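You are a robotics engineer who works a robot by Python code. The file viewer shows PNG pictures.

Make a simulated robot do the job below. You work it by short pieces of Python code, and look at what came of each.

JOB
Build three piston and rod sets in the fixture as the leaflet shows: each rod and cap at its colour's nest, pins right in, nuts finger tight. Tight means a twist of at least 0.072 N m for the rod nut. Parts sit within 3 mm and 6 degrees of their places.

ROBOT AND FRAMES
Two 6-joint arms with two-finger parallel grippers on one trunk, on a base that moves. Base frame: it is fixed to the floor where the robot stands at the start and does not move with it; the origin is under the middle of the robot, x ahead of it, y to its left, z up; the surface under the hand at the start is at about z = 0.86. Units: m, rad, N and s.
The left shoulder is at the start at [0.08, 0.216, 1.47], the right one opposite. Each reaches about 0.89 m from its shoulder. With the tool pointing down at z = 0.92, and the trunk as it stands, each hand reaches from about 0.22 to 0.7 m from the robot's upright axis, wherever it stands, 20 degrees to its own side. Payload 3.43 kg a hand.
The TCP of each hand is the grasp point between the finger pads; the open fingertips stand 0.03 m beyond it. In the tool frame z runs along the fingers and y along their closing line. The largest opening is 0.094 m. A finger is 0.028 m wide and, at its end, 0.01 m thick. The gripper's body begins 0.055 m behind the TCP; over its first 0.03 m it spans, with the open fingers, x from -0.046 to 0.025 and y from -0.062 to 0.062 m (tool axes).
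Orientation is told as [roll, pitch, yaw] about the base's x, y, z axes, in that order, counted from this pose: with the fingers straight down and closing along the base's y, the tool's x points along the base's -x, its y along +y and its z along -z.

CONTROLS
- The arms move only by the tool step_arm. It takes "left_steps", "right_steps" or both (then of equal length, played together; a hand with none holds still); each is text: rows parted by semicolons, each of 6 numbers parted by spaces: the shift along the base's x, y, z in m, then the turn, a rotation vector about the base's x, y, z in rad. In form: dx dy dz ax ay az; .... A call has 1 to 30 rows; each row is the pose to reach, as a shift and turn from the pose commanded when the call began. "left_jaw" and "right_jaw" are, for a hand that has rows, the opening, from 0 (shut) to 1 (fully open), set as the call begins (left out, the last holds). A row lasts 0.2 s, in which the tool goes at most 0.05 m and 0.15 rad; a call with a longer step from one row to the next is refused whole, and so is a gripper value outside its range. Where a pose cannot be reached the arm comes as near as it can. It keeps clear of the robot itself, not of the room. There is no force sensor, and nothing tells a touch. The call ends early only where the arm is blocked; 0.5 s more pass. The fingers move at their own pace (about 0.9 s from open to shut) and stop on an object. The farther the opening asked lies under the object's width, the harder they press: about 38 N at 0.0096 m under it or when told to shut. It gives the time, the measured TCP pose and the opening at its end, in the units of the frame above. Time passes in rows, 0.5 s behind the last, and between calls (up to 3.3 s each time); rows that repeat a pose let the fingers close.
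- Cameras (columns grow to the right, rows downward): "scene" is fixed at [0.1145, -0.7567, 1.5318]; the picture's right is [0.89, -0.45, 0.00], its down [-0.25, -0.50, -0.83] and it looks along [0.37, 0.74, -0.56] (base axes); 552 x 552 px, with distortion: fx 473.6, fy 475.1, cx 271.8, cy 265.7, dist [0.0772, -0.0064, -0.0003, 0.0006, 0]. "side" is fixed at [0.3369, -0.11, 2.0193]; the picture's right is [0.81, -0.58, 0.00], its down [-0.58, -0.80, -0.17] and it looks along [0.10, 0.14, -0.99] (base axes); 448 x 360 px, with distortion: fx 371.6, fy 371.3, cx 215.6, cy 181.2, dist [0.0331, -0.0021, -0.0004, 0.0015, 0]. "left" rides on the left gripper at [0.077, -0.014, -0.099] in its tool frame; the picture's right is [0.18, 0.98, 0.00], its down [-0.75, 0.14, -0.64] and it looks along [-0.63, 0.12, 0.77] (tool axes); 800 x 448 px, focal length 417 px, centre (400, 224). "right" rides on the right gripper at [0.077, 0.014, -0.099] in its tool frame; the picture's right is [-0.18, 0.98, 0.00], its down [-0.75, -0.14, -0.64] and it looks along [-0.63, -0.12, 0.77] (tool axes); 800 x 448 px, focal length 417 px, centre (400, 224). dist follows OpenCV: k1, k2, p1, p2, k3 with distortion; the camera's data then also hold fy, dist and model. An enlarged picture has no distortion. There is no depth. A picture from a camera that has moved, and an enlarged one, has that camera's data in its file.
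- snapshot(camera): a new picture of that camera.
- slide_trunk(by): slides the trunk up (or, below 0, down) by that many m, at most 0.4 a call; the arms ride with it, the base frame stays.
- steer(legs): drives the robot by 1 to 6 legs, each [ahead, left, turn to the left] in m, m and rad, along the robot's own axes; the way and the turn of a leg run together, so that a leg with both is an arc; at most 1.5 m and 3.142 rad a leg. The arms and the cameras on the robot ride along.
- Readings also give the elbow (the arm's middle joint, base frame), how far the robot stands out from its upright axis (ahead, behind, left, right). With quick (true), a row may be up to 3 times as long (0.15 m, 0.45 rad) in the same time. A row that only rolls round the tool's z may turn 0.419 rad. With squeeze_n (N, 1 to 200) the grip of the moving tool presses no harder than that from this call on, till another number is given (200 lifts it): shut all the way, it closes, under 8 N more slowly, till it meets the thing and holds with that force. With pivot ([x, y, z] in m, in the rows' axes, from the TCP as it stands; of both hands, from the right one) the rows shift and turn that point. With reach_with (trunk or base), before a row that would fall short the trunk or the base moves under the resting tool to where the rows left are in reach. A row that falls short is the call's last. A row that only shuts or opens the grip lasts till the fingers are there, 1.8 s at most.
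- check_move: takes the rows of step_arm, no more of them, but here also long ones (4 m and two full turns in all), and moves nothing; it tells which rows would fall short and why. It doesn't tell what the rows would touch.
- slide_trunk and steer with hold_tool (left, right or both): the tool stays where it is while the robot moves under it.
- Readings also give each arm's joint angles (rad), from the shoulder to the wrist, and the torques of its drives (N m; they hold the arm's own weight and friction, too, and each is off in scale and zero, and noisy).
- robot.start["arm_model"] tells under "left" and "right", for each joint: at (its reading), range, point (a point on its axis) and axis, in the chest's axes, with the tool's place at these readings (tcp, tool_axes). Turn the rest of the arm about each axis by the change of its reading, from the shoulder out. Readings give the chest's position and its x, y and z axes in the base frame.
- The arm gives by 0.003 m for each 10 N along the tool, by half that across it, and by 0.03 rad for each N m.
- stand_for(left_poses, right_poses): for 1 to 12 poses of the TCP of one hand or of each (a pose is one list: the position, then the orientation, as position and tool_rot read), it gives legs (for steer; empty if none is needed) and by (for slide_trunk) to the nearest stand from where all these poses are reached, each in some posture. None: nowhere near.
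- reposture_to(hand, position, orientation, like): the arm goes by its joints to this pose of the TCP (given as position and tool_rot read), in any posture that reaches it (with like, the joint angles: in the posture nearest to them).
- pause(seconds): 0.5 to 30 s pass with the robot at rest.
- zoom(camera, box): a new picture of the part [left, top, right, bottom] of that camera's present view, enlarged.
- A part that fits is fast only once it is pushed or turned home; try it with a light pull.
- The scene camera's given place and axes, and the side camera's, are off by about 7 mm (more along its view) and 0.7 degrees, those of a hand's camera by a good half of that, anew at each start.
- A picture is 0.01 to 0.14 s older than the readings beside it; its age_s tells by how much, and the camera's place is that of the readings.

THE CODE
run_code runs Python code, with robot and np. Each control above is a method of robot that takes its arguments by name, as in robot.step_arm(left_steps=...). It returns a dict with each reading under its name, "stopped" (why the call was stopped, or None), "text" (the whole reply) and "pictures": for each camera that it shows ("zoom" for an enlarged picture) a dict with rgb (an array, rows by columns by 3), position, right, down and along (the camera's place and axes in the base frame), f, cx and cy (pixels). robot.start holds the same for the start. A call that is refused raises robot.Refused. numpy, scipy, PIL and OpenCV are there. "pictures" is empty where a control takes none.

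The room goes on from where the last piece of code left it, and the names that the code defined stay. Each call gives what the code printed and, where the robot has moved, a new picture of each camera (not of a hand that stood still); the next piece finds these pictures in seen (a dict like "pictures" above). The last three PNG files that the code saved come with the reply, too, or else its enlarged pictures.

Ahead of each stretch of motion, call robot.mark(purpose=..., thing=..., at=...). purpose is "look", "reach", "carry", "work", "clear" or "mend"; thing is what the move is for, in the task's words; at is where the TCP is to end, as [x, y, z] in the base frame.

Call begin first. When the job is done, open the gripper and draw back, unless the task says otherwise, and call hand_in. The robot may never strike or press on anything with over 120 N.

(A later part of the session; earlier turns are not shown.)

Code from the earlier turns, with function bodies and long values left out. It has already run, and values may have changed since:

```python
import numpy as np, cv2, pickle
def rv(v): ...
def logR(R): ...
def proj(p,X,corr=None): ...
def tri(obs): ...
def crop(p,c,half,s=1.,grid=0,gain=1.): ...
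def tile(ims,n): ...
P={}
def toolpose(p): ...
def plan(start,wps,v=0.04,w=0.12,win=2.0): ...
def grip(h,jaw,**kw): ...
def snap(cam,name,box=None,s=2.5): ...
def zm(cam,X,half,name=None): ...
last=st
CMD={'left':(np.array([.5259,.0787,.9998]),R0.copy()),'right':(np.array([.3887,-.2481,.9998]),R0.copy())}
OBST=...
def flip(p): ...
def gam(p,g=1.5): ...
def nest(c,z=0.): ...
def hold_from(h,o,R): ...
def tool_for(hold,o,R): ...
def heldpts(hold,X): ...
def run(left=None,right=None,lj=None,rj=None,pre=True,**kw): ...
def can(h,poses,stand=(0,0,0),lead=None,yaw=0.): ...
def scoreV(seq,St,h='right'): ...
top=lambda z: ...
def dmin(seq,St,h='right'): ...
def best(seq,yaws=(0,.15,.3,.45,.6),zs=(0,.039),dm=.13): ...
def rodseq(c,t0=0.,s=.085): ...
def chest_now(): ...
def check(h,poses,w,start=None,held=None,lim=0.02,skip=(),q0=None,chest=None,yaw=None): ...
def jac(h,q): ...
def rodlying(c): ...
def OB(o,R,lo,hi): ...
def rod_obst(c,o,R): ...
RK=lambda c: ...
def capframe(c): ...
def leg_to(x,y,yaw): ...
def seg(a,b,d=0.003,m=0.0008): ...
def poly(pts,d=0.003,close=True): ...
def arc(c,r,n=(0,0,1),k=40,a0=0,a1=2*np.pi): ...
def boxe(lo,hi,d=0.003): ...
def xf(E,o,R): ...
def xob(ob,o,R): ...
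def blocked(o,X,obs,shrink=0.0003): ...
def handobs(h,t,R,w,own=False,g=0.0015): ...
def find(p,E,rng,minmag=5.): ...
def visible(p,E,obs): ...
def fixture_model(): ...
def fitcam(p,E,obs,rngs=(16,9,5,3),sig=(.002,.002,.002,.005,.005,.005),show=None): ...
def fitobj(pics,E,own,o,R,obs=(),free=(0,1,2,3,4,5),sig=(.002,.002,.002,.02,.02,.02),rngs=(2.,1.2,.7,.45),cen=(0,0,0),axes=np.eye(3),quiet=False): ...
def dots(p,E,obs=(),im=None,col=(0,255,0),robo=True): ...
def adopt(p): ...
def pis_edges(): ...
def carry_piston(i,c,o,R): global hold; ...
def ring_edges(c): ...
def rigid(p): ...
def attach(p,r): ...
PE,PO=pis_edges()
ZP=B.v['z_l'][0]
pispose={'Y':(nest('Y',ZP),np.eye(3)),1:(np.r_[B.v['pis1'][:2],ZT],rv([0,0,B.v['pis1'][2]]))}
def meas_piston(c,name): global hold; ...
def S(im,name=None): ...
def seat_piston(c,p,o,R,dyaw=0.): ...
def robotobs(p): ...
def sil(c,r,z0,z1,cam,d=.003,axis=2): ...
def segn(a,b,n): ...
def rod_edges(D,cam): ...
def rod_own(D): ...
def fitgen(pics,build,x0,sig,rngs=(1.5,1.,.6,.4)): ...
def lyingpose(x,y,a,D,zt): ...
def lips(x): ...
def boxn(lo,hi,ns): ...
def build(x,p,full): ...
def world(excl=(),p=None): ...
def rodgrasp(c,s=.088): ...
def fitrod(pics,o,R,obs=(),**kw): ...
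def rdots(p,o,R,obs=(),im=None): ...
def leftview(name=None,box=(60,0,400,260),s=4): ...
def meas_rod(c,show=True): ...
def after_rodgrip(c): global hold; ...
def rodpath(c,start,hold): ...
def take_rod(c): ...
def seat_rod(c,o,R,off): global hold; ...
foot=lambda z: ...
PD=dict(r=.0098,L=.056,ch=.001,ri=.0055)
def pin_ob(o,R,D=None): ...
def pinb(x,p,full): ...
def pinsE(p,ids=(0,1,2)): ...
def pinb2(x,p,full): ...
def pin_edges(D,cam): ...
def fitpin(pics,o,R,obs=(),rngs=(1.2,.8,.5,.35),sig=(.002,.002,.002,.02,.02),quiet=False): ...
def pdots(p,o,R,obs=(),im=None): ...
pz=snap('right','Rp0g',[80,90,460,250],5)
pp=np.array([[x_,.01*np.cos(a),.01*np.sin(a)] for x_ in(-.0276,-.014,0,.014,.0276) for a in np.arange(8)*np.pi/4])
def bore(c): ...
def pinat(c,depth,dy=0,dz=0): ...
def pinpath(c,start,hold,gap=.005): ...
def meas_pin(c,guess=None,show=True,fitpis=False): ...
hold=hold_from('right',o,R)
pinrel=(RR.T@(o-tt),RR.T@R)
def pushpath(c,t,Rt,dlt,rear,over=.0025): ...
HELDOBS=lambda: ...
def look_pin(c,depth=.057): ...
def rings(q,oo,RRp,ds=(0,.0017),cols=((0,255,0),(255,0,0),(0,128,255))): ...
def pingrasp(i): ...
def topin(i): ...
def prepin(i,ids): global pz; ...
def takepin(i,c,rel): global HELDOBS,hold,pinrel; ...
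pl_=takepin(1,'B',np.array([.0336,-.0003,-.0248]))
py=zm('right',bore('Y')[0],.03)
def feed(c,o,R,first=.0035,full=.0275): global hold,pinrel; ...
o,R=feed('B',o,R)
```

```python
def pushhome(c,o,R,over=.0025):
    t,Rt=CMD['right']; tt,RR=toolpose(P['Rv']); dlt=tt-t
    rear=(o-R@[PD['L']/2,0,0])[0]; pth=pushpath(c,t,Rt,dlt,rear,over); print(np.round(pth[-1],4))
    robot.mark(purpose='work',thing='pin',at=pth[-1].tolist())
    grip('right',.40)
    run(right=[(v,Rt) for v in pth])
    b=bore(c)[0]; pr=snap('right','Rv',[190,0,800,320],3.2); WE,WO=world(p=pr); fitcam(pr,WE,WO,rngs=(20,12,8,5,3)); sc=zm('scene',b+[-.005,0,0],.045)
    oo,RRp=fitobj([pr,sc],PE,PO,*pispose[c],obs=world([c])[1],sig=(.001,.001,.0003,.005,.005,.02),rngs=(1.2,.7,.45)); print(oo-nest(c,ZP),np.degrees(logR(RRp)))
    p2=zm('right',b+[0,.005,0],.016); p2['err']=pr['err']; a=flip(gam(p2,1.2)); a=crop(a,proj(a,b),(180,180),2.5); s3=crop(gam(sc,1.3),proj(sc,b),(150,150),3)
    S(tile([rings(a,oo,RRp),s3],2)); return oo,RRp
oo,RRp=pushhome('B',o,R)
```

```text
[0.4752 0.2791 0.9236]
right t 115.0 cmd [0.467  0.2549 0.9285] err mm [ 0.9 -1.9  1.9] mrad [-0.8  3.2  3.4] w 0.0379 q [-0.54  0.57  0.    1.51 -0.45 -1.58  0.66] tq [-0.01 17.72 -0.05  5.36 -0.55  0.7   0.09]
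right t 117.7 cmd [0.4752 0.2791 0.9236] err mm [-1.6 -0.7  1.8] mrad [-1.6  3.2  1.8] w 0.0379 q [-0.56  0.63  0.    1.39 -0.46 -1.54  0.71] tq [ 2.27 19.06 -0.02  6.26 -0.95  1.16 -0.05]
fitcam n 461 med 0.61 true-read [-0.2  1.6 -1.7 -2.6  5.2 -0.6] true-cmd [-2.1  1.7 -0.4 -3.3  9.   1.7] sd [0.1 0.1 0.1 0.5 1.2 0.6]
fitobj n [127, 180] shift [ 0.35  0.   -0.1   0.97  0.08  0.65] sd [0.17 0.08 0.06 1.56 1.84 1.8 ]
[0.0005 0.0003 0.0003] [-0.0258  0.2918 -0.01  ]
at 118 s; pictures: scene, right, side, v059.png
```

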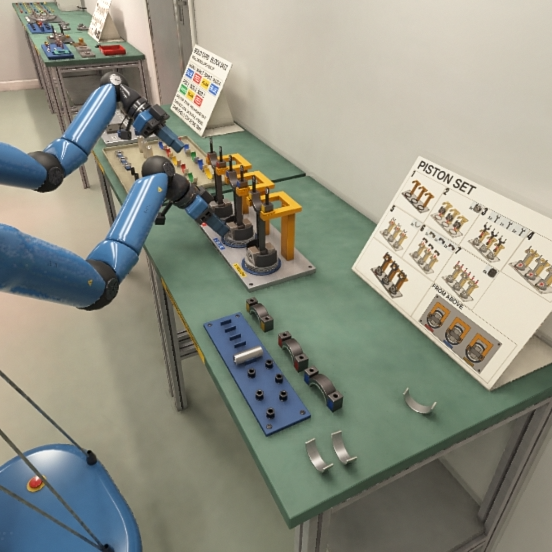

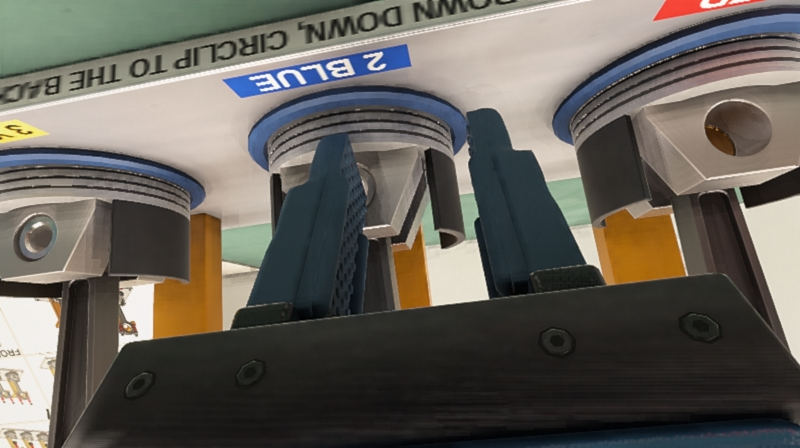

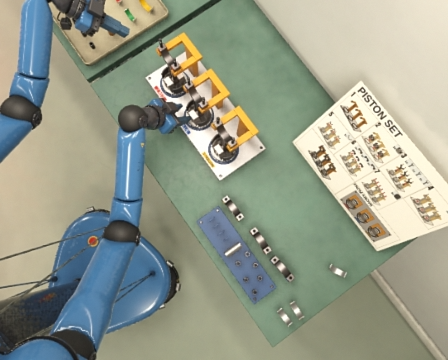

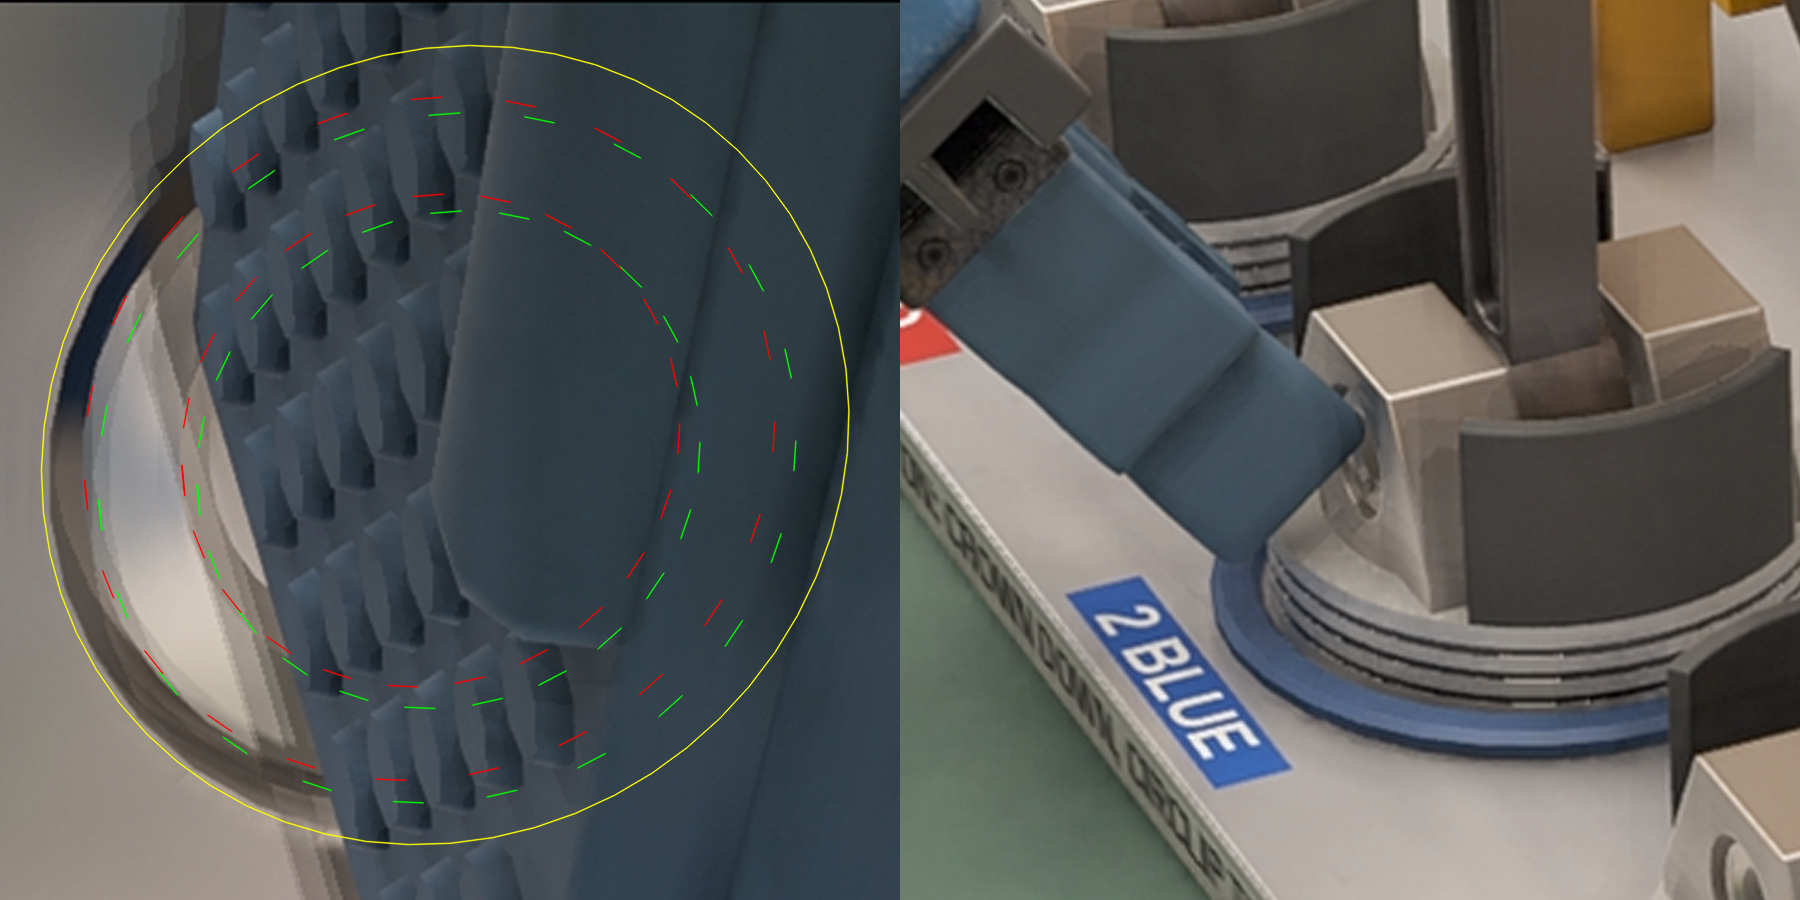

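```python
pispose['B']=(nest('B',ZP)+[.0006,.0003,.0002],np.eye(3))
def topin(i):
    g=pingrasp(i); t,Rt=CMD['right']
    return plan(CMD['right'],[(t+[-.02,0,.004],Rt,.015),([.405,t[1]-.07,.945],Rt),([g[0][0]+.012,g[0][1]+.05,.942],Rt),(g[0]+[.001,0,.02],Rt,.02),(g[0]+[.0005,-.0003,-.0002],g[1],.01)])
pl_=topin(2); check('right',pl_,.038,skip=['pisB'])
robot.mark(purpose='reach',thing='pin',at=pingrasp(2)[0].tolist())
run(right=pl_)
prepin(2,(2,)); P['Rp2']=pz
```

```text
18 rows; ik err 0.0000 margin 0.08 maxdq 0.17 q [ 0.39 -0.18  0.    2.44  0.09 -1.6  -0.11] | finger-tray 1.9@18, finger-nut2 3.4@18, finger-rail2-1 6.7@18, finger-pin2 7.2@15, finger-rail2+1 7.2@18, finger-rail1-1 8.0@18, finger-table 9.2@18, finger-plate 14.1@1, finger-rodSB 16.5@1
right t 121.5 cmd [ 0.3377 -0.1502  0.9012] err mm [0.6 0.  0.4] mrad [-0.   2.2  4. ] w 0.0379 q [ 0.39 -0.18  0.    2.44  0.09 -1.61 -0.11] tq [ 0.06  4.94 -0.09  5.28  0.    0.83  0.06]
fitcam n 95 med 0.13 true-read [ 1.3 -0.2  0.4 -0.   5.1 -2. ] true-cmd [ 1.3  0.5  0.2 -0.2  7.1  2.3] sd [0.4 0.1 0.2 5.  2.6 1.8]
pin - tcp [ 32.6  -0.8 -24.4]
at 122 s; pictures: scene, right, side, v060.png
```

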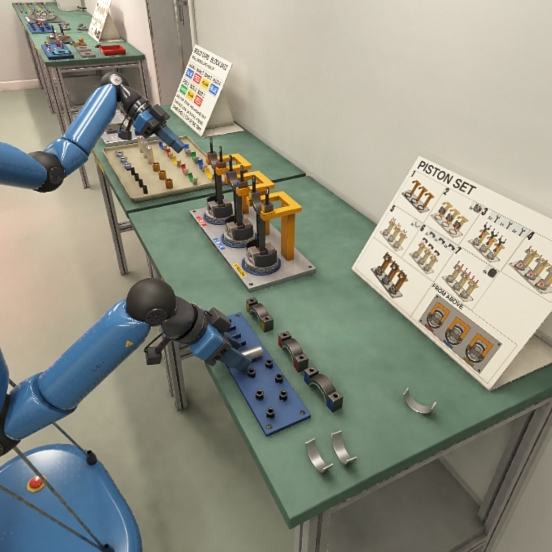

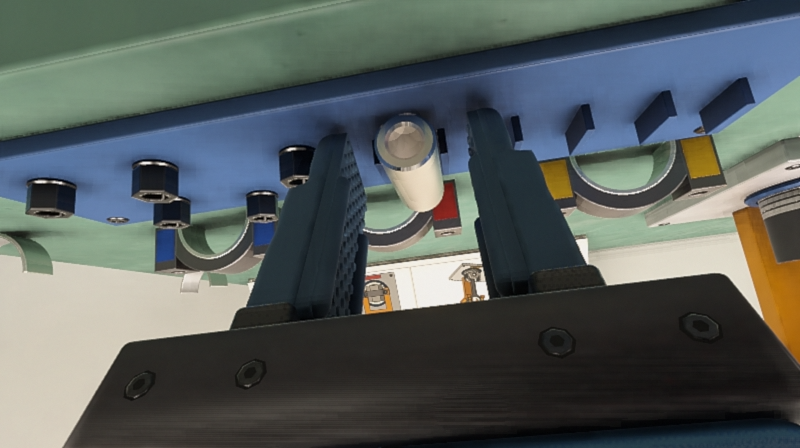

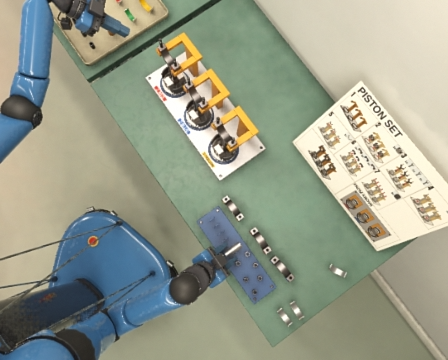

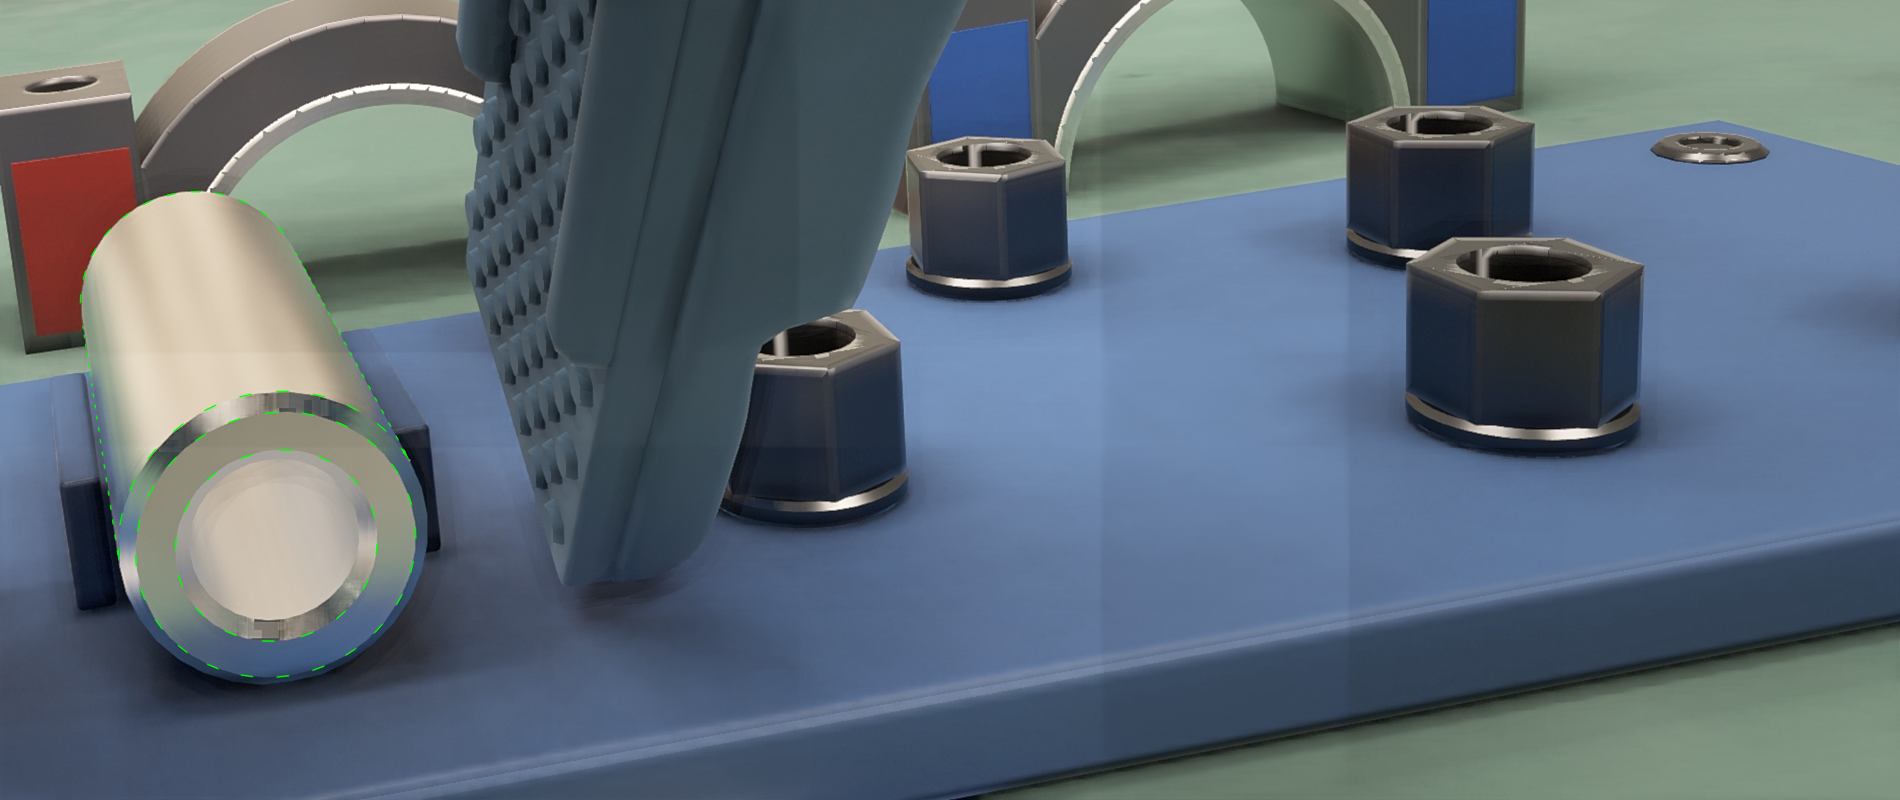

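```python
P['Rp2w']=snap('right','Rp2w',[0,130,300,300],6)
t,Rt=CMD['right']; run(right=[(t+[0,-.0005,0],Rt)],rj=0.)
assert last['right_width']<.0205
pl_=takepin(2,'R',np.array([.0326,-.0003,-.0243]))
run(right=pl_)
o,R=meas_pin('R',fitpis=True); print(pispose['R'][0]-nest('R',ZP), np.degrees(logR(pispose['R'][1])))
py=zm('right',bore('B')[0],.03); py['err']=P['Rv']['err']; S(tile([flip(gam(py,1.3)),rings(flip(gam(py,1.3)),*pispose['B'],ds=(0,.0017,.0034))],2))
```

```text
right t 122.4 cmd [ 0.3377 -0.1507  0.9012] err mm [ 1.9 -0.6  0.2] mrad [-1.6  2.2  2.8] w 0.0186 q [ 0.39 -0.17  0.    2.44  0.09 -1.61 -0.11] tq [-0.19  4.4  -0.06  5.22  0.09  0.71  0.1 ]
21 rows; ik err 0.0000 margin 0.07 maxdq 0.17 q [-0.74  0.83  0.    1.03 -0.54 -1.47  0.93] | held-tray 1.2@1, held-rail2-1 2.2@1, held-rail2+1 2.4@1, finger-tray 3.2@1, finger-rail2+1 4.4@1, finger-rail2-1 4.4@1, held-table 8.5@1, finger-table 10.5@1, finger-nut2 11.9@1, held-plate 16.6@21, held-nut1 16.7@1, held-capY 16.9@7, finger-rail1-1 17.1@1
right t 126.8 cmd [0.4344 0.3899 0.9284] err mm [1.  0.4 1.2] mrad [3.2 0.2 1.5] w 0.0189 q [-0.74  0.84  0.    1.02 -0.54 -1.47  0.93] tq [ 0.46 20.89 -0.08  6.52 -0.66  0.58  0.01]
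fitcam n 223 med 0.47 true-read [ 1.   0.1 -1.   1.8  3.  -3.3] true-cmd [ 2.1  0.9  0.1  4.6  3.3 -2. ] sd [0.2 0.2 0.2 0.9 1.6 1.4]
fitobj n [24, 186] shift [-0.08 -0.03  0.12  1.06  0.08  9.9 ] sd [0.19 0.28 0.13 2.89 3.67 9.39]
pin shift [ 0.18  0.28 -0.11 -6.35 -3.4 ] sd [0.25 0.07 0.1  2.53 2.7 ]
front end - bore (depth,y,z) [-3.18  1.46  0.26] pin turn rel. bore deg [ 0.2  -0.18 -0.87] pin in tool [-0.0108 -0.      0.0394]
[-0.0005 -0.0003  0.0001] [0.0606 0.0044 0.567 ]
at 127 s; pictures: scene, right, side, v061.png, v062.png
```

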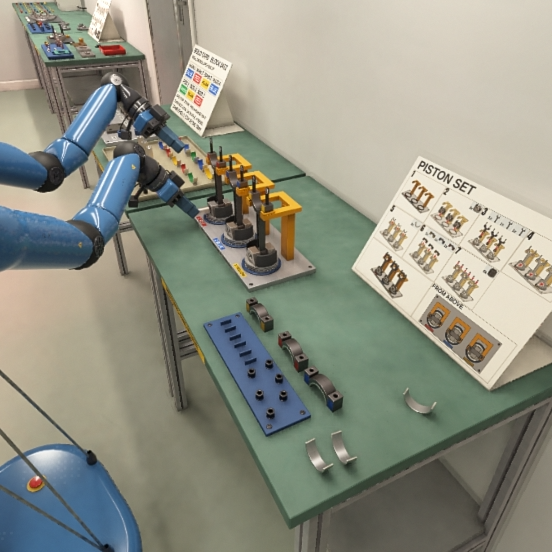

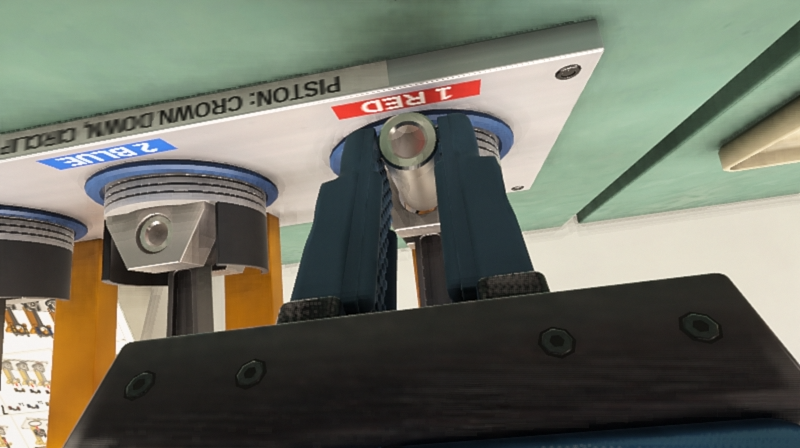

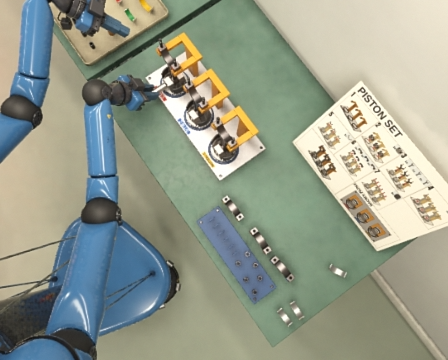

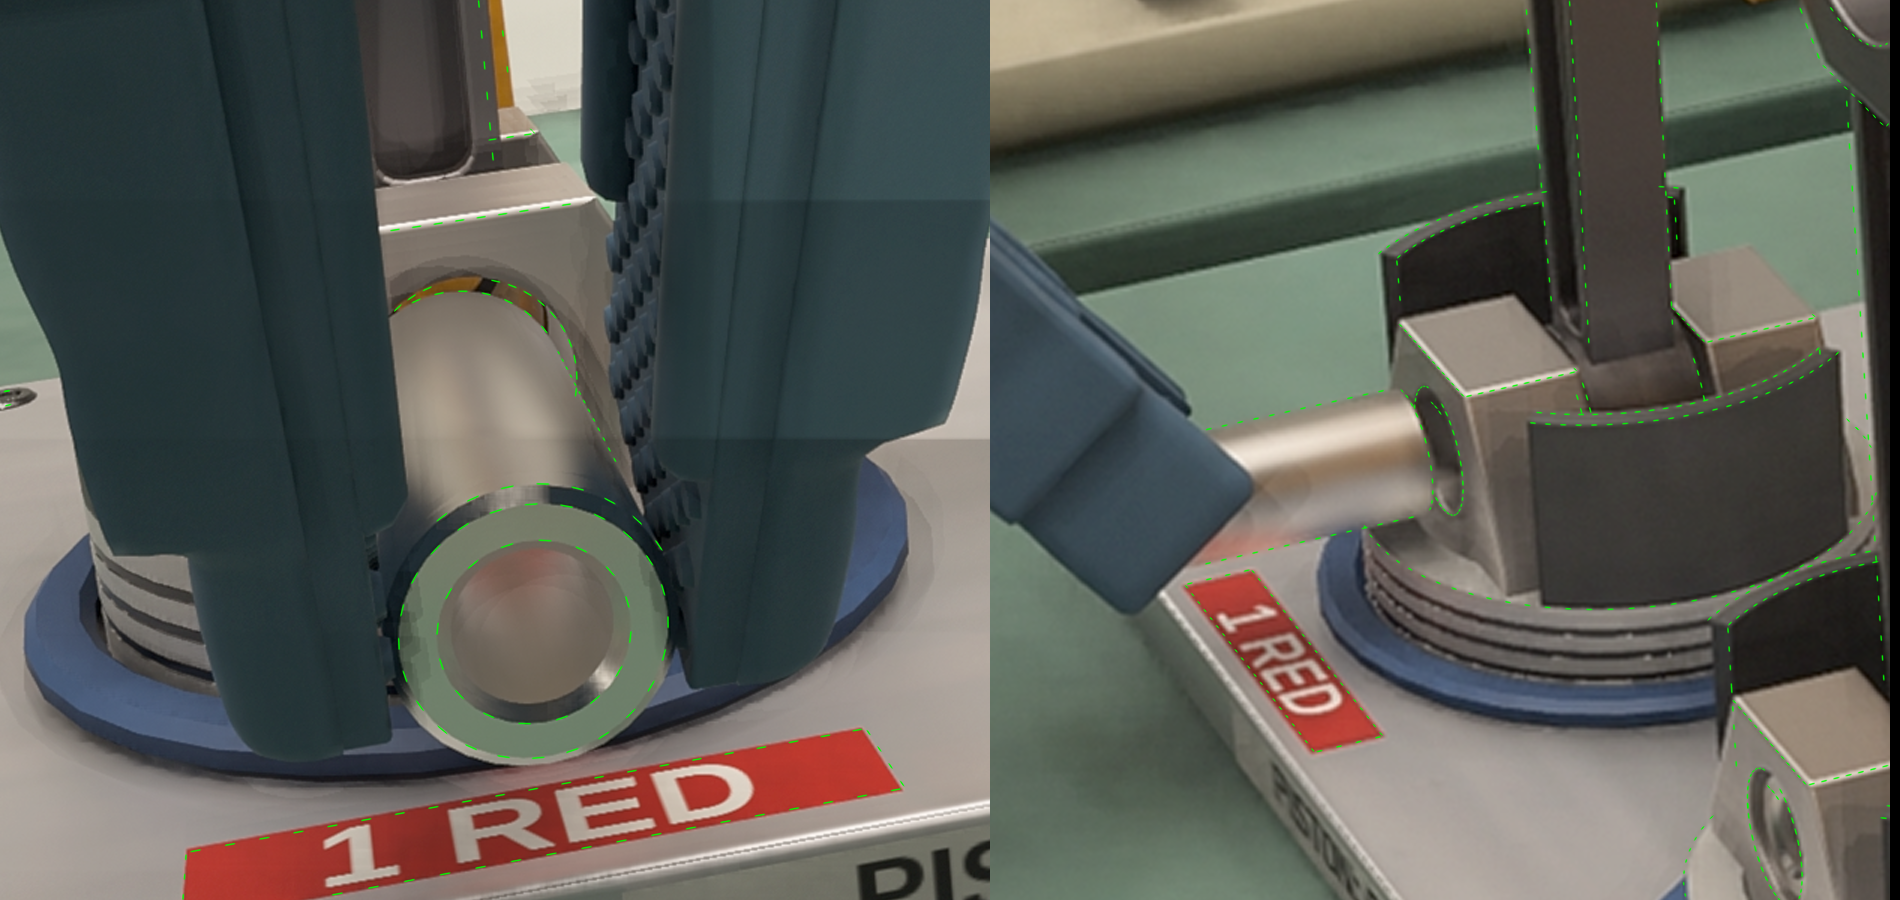

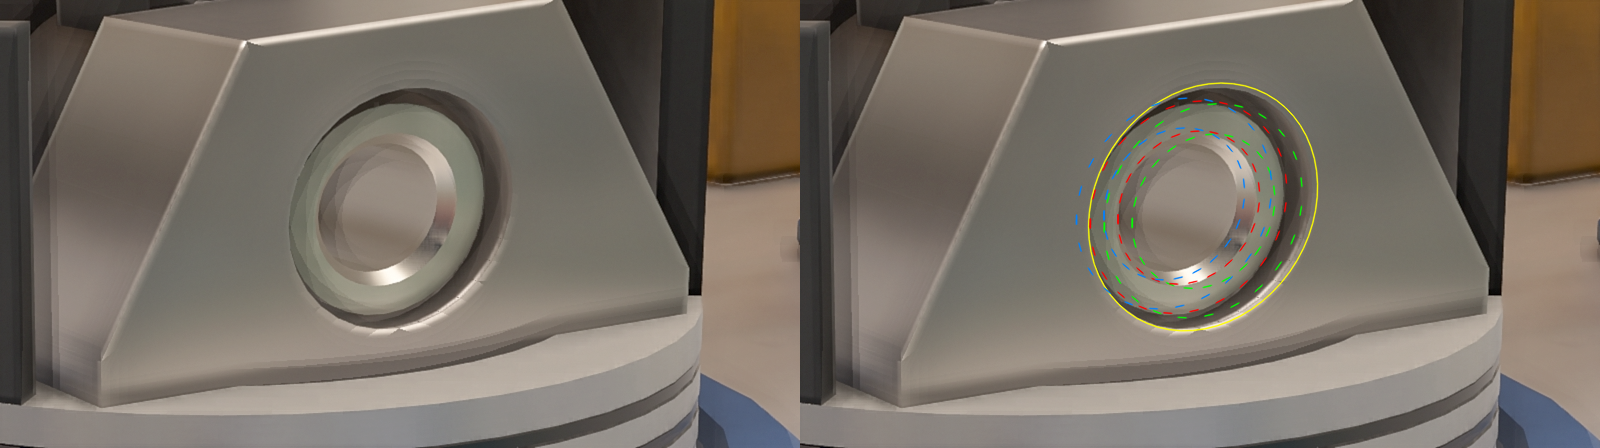

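```python
o,R=feed('R',o,R); print(pispose['R'][0]-nest('R',ZP), np.degrees(logR(pispose['R'][1])))
```

```text
right t 128.1 cmd [0.4411 0.3885 0.9281] err mm [ 0.8 -0.1  1.5] mrad [ 3.1 -1.8  1.5] w 0.0189 q [-0.72  0.84  0.    1.01 -0.54 -1.46  0.93] tq [ 0.96 20.82 -0.05  5.61 -0.84  0.4   0.12]
fitcam n 220 med 0.55 true-read [ 0.9 -0.2 -0.9  2.   6.  -2.7] true-cmd [ 1.4  0.3  0.6  6.   3.7 -0.5] sd [0.2 0.2 0.2 1.  1.9 1.4]
pin shift [ 0.11  0.01  0.01 -1.75  0.67] sd [0.38 0.08 0.19 5.73 2.73]
front end - bore (depth,y,z) [ 2.83 -0.52  0.37] pin turn rel. bore deg [ 0.28 -0.26 -0.75] pin in tool [-0.0109 -0.      0.0395]
right t 129.9 cmd [0.4658 0.3887 0.9279] err mm [ 1.  -0.9  2.1] mrad [ 5.5 -1.8  5.3] w 0.0189 q [-0.69  0.9   0.    0.91 -0.53 -1.39  0.92] tq [ 2.42 20.13  0.    5.35 -0.97  0.04  0.07]
fitcam n 187 med 0.58 true-read [ 1.1  0.7 -0.9 -1.1  6.5 -2.2] true-cmd [1.2 0.4 0.6 5.1 3.9 2.5] sd [0.2 0.1 0.1 1.1 1.3 1.2]
fitobj n [31, 159] shift [  1.43  -0.17   0.22   0.34  -7.12 -13.04] sd [0.21 0.13 0.09 2.39 3.21 4.73]
pin shift [ 0.05  0.01  0.05 -3.    0.07] sd [0.48 0.16 0.38 9.67 5.31]
front end - bore (depth,y,z) [26.09 -0.06  0.06] pin turn rel. bore deg [0.22 0.09 0.13] pin in tool [-0.0109 -0.      0.0394]
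[ 0.0009 -0.0005  0.0003] [ 0.0781 -0.4042 -0.1797]
at 130 s; pictures: scene, right, side, v063.png
```

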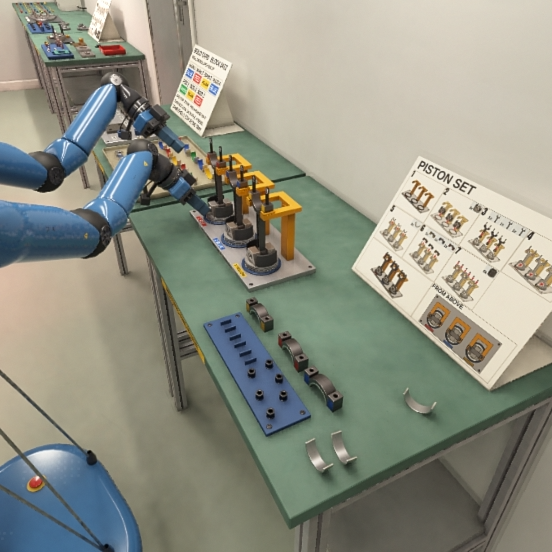

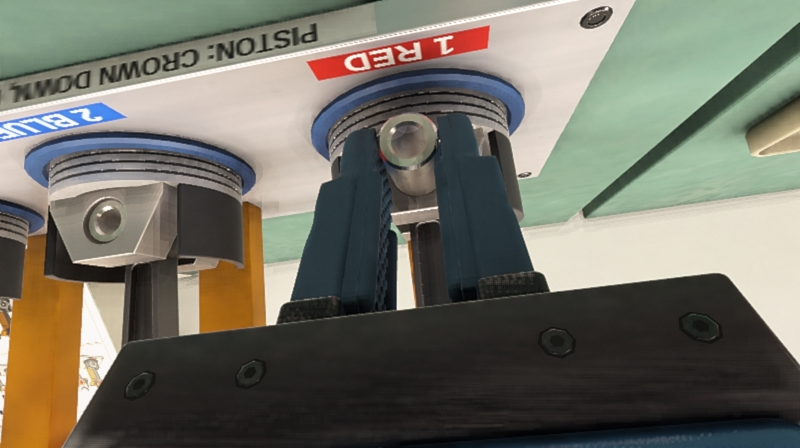

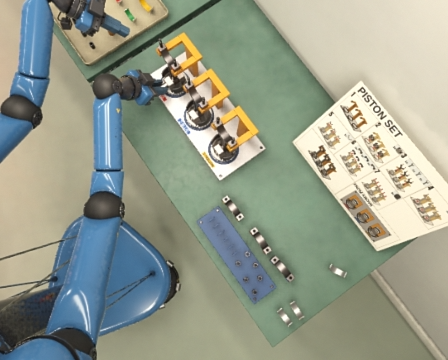

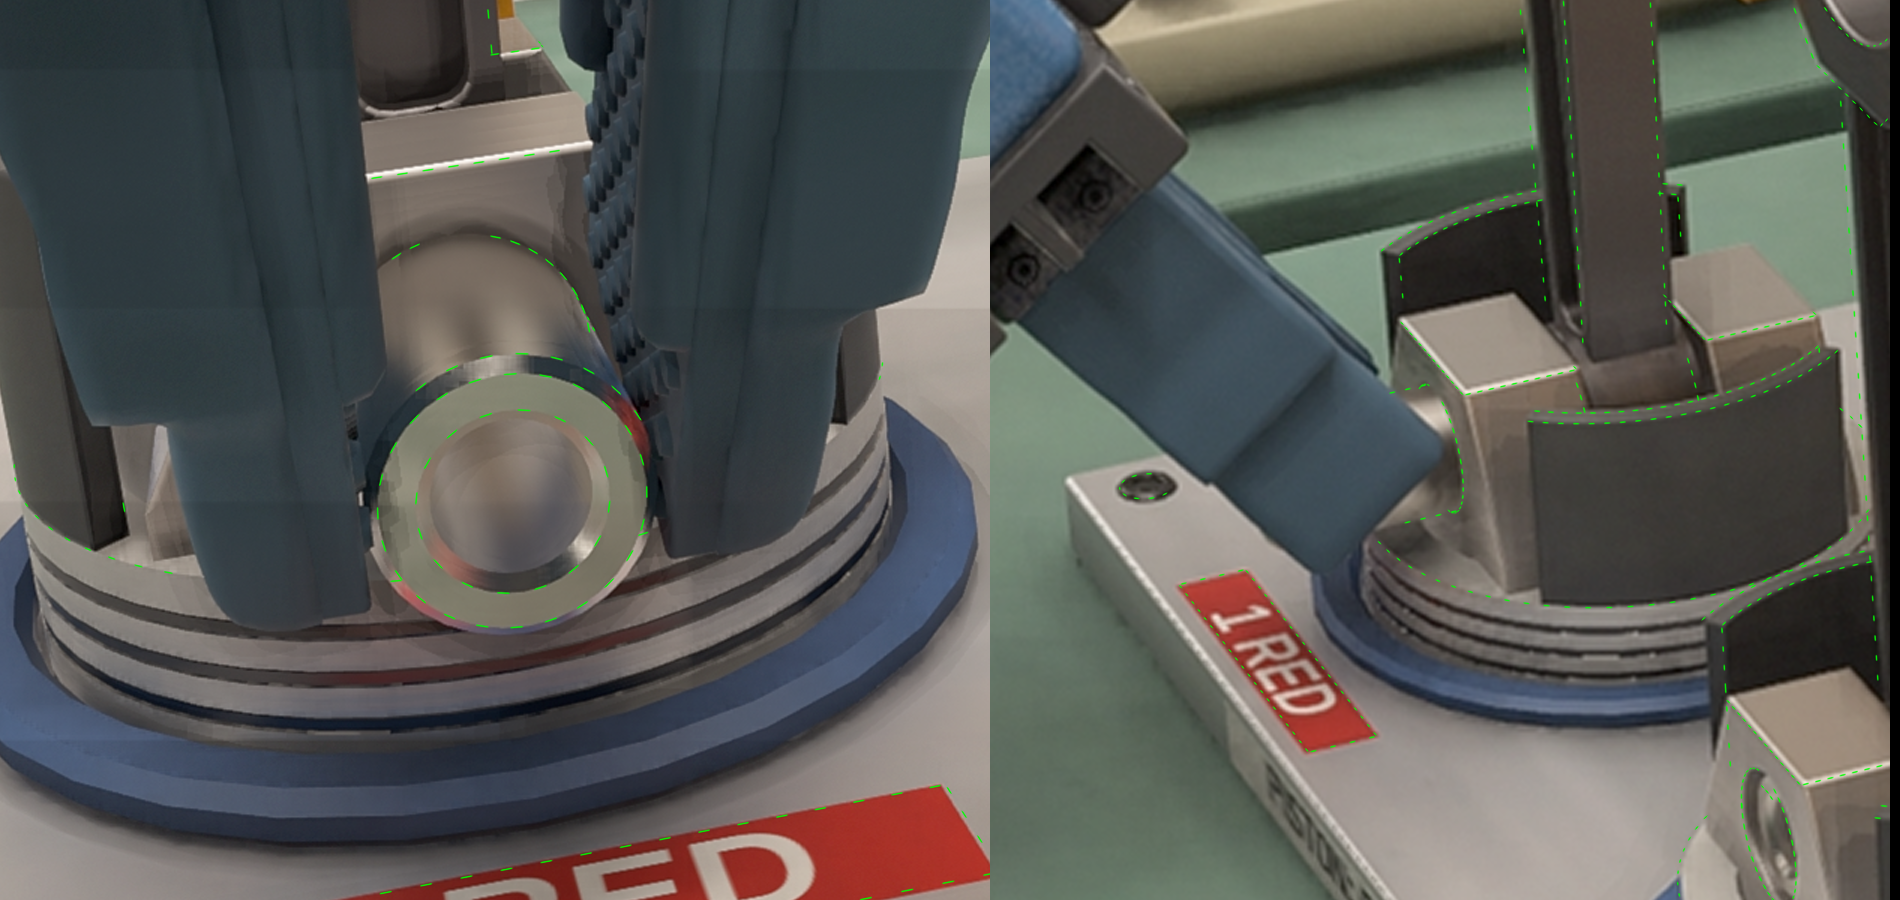

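```python
oo,RRp=pushhome('R',o,R,over=.003)
```

```text
[0.4747 0.4133 0.9223]
right t 130.8 cmd [0.4658 0.3887 0.9279] err mm [2.  0.2 0.3] mrad [ 2.4 -0.8  0.8] w 0.038 q [-0.69  0.9   0.    0.9  -0.53 -1.4   0.93] tq [ 0.21 21.73 -0.07  5.68 -0.61  0.47  0.09]
right t 133.5 cmd [0.4747 0.4133 0.9223] err mm [-0.7 -0.2 -0.3] mrad [ 0.8  1.2 -3.4] w 0.0379 q [-0.7   1.04  0.    0.6  -0.56 -1.27  1.03] tq [ 1.79 23.9   0.    6.75 -0.98  0.72 -0.03]
fitcam n 221 med 0.49 true-read [ 0.7 -0.5 -0.3 -0.  -0.9  1.8] true-cmd [-0.1 -0.  -1.1  0.5  0.3 -0.9] sd [0.2 0.1 0.1 1.1 1.6 0.9]
fitobj n [132, 174] shift [-0.27  0.02  0.03  0.06  5.64 -0.18] sd [0.18 0.08 0.06 1.61 1.97 1.79]
[ 0.0007 -0.0005  0.0004] [ 0.0807 -0.0811 -0.1901]
at 134 s; pictures: scene, right, side, v064.png
```

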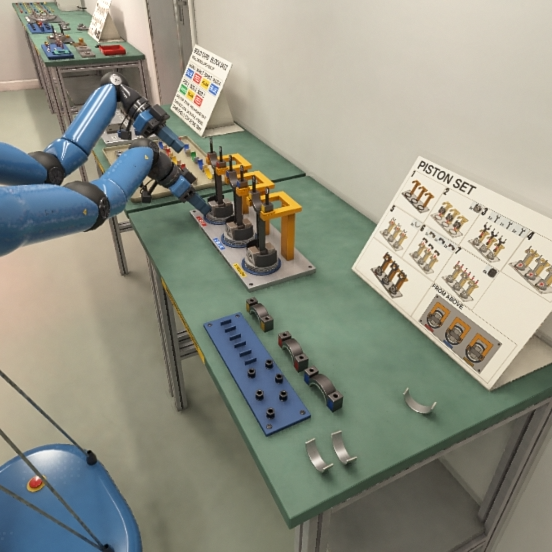

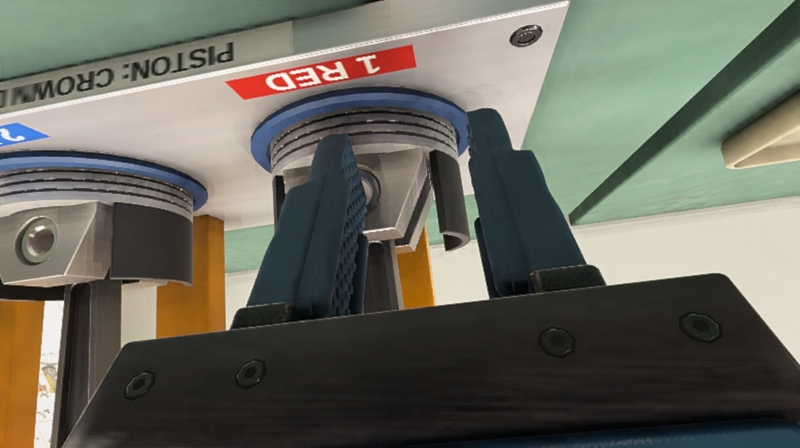

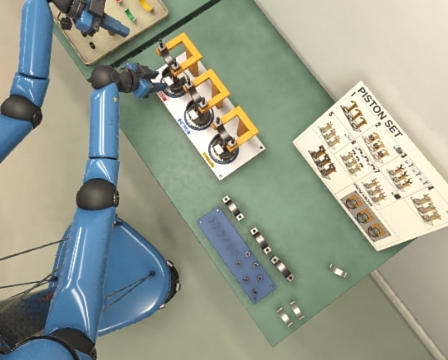

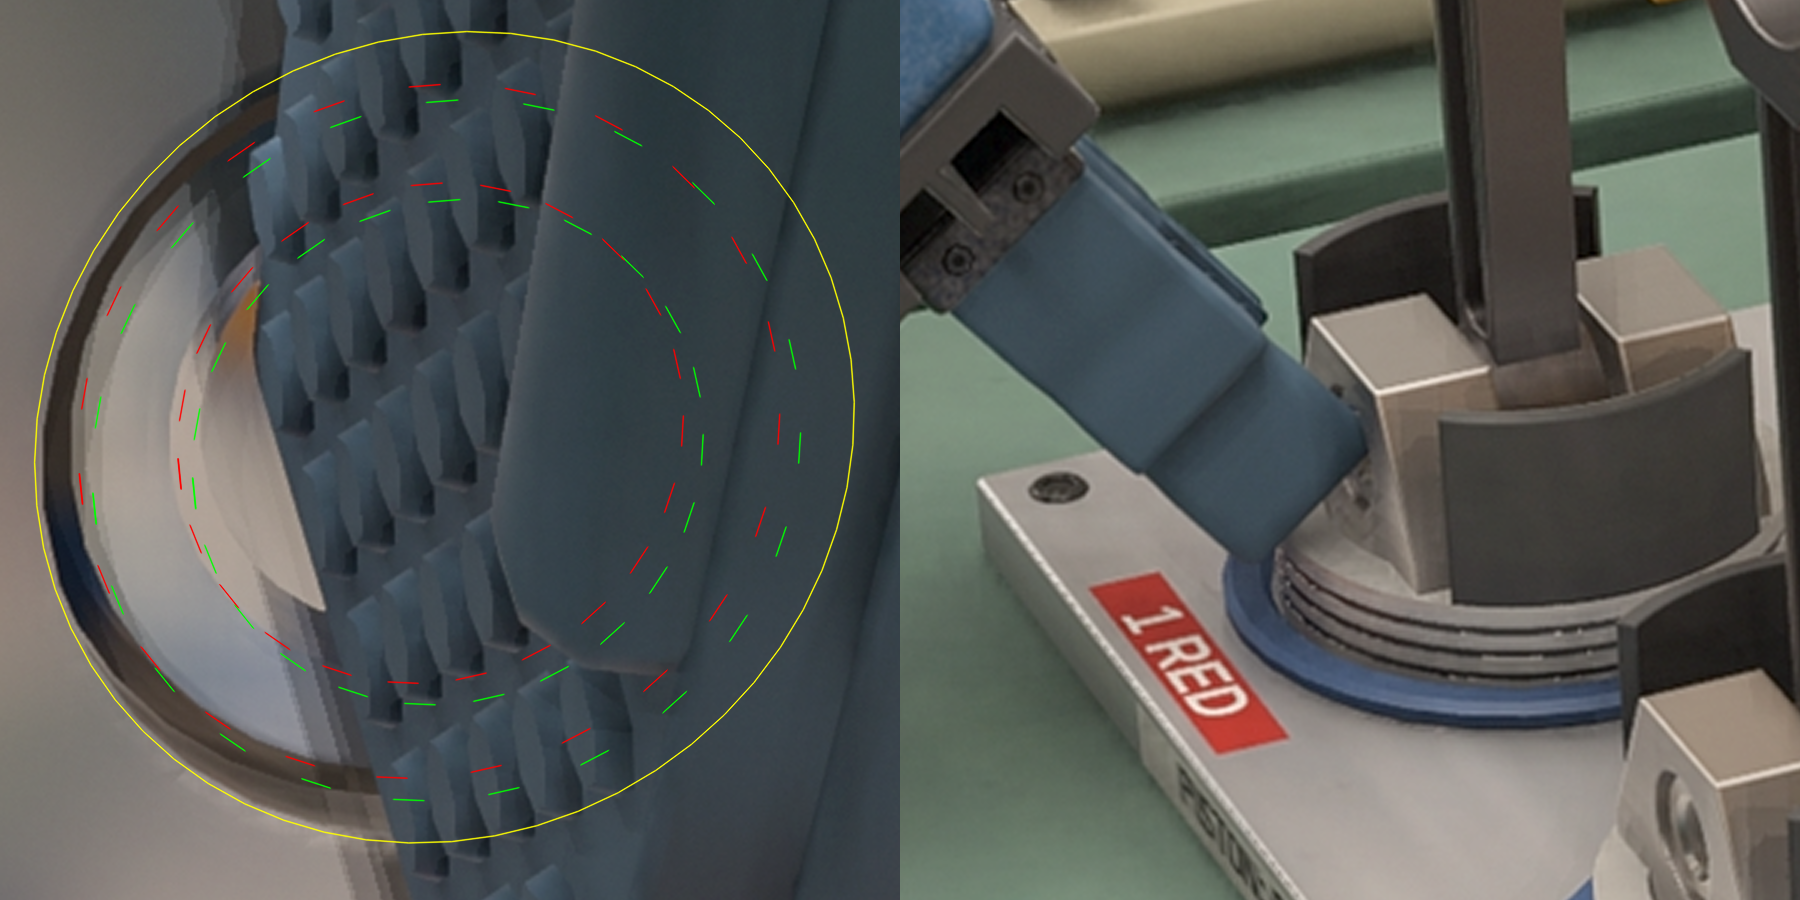

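```python
pispose['R']=(nest('R',ZP)+[.0007,-.0005,.0002],np.eye(3))
a=snap('scene','ShSc',[290,415,375,490],6); b=snap('scene','ShScF',[385,370,455,430],6); c=snap('side','ShSd',[262,250,360,340],6)
S(tile([cv2.resize(gam(q,1.2)['rgb'],None,fx=1.3,fy=1.3) for q in(a,b,c)],3))
lf=snap('scene','Leaf5',[365,235,450,300],6); S(cv2.resize(lf['rgb'],None,fx=1.8,fy=1.8))
```

```text
picture scaled by 0.873743993010048
at 134 s; pictures: v065.png, v066.png
```

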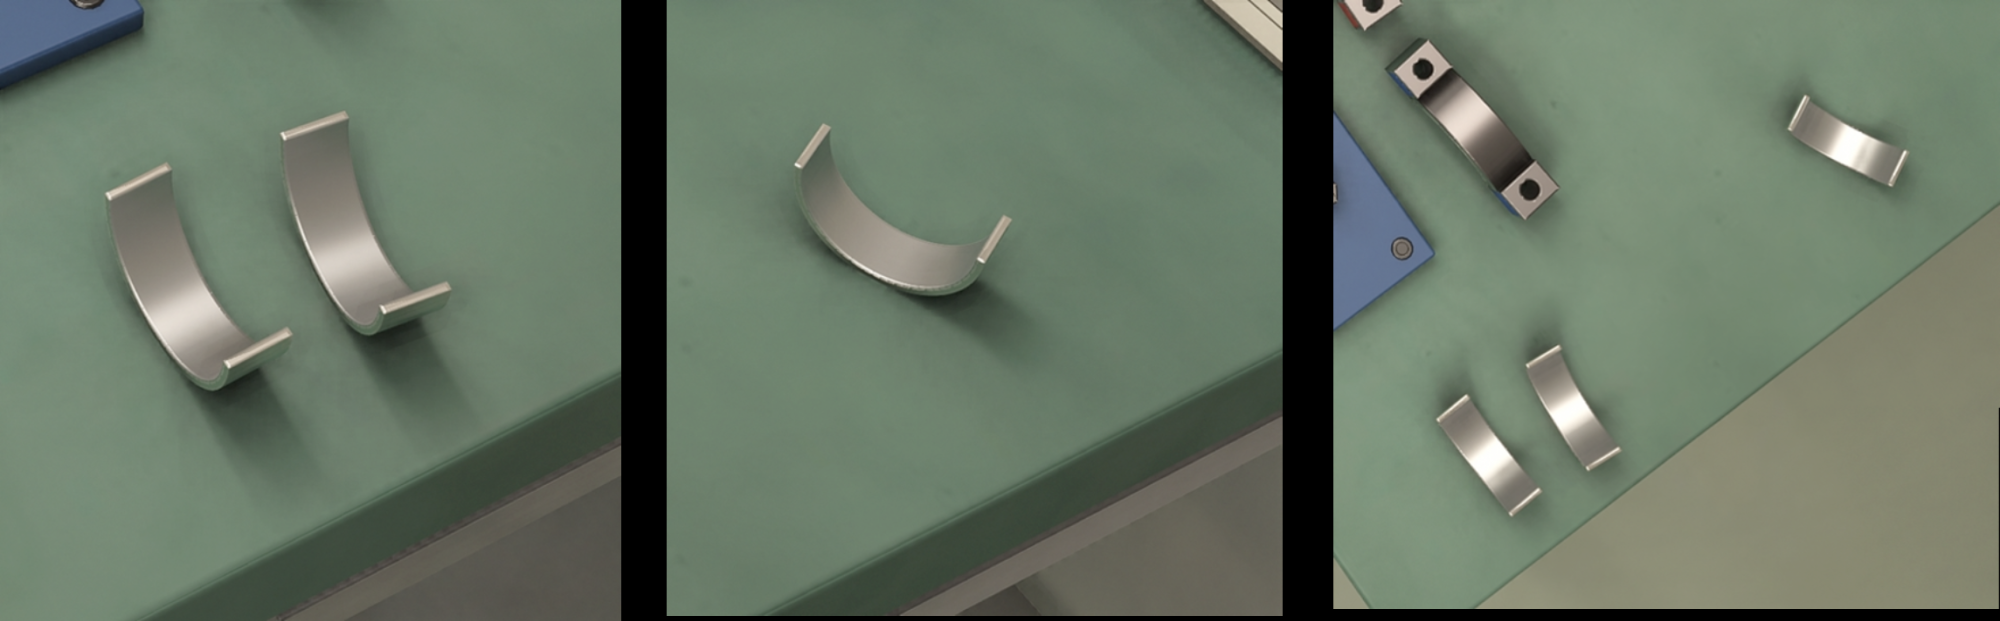

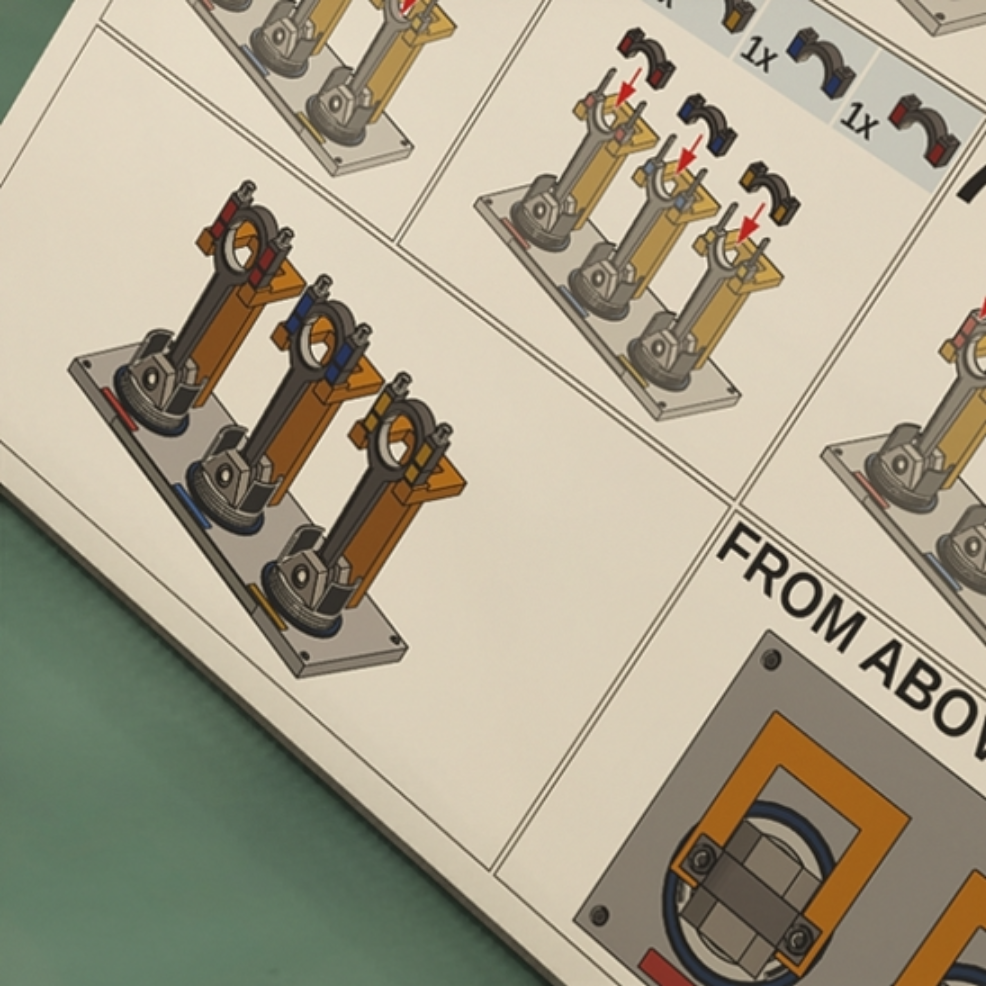

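```python
k_=1.3*.873743993; a,b,c=P['ShSc'],P['ShScF'],P['ShSd']; w0=cv2.resize(c['rgb'],None,fx=1.3,fy=1.3).shape[1]*.873743993; print(w0)
pk={'A':([(107,195),(170,166),(226,366),(291,331)],a,0,[(1438,418),(1467,396),(1510,514),(1540,491)]),
    'B':([(282,135),(347,115),(381,310),(450,287)],a,0,[(1527,364),(1560,347),(1587,468),(1620,450)]),
    'F':([(797,165),(827,125),(980,262),(1008,217)],b,666.7,[(1790,129),(1806,96),(1892,185),(1907,152)])}
SHL={}
for n,(u1,p1,ox,u2) in pk.items():
    X=np.array([tri([(p1,(np.array(u)-[ox,0])/k_),(c,(np.array(v)-[1333.3,0])/k_)]) for u,v in zip(u1,u2)],dtype=object)
    X=np.array([np.array(x_[0] if np.ndim(x_[0]) else x_,float) for x_ in X]); ax=X[1]-X[0]+X[3]-X[2]; yy=X[0]+X[1]-X[2]-X[3]
    yaw=np.arctan2(yy[1],yy[0])-np.pi/2; SHL[n]=(X.mean(0),rv([0,0,yaw])); print(n,X.mean(0).round(4),np.degrees(yaw).round(1),np.linalg.norm(ax)/2,np.linalg.norm(yy)/2,yy[2]/2)
```

```text
666.666666659
A [ 0.3812 -0.391   0.8837] 1.9 0.01625159328235405 0.04891802068545209 -0.00039889400337089764
B [ 0.4225 -0.3965  0.8837] -5.8 0.016355264160018677 0.0487882828661924 -0.00024140853523246797
F [ 0.5881 -0.3778  0.8842] 25.4 0.016139166866255654 0.04884008073646209 1.4585422708102147e-05
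at 134 s; pictures: none, as the robot has not moved
```

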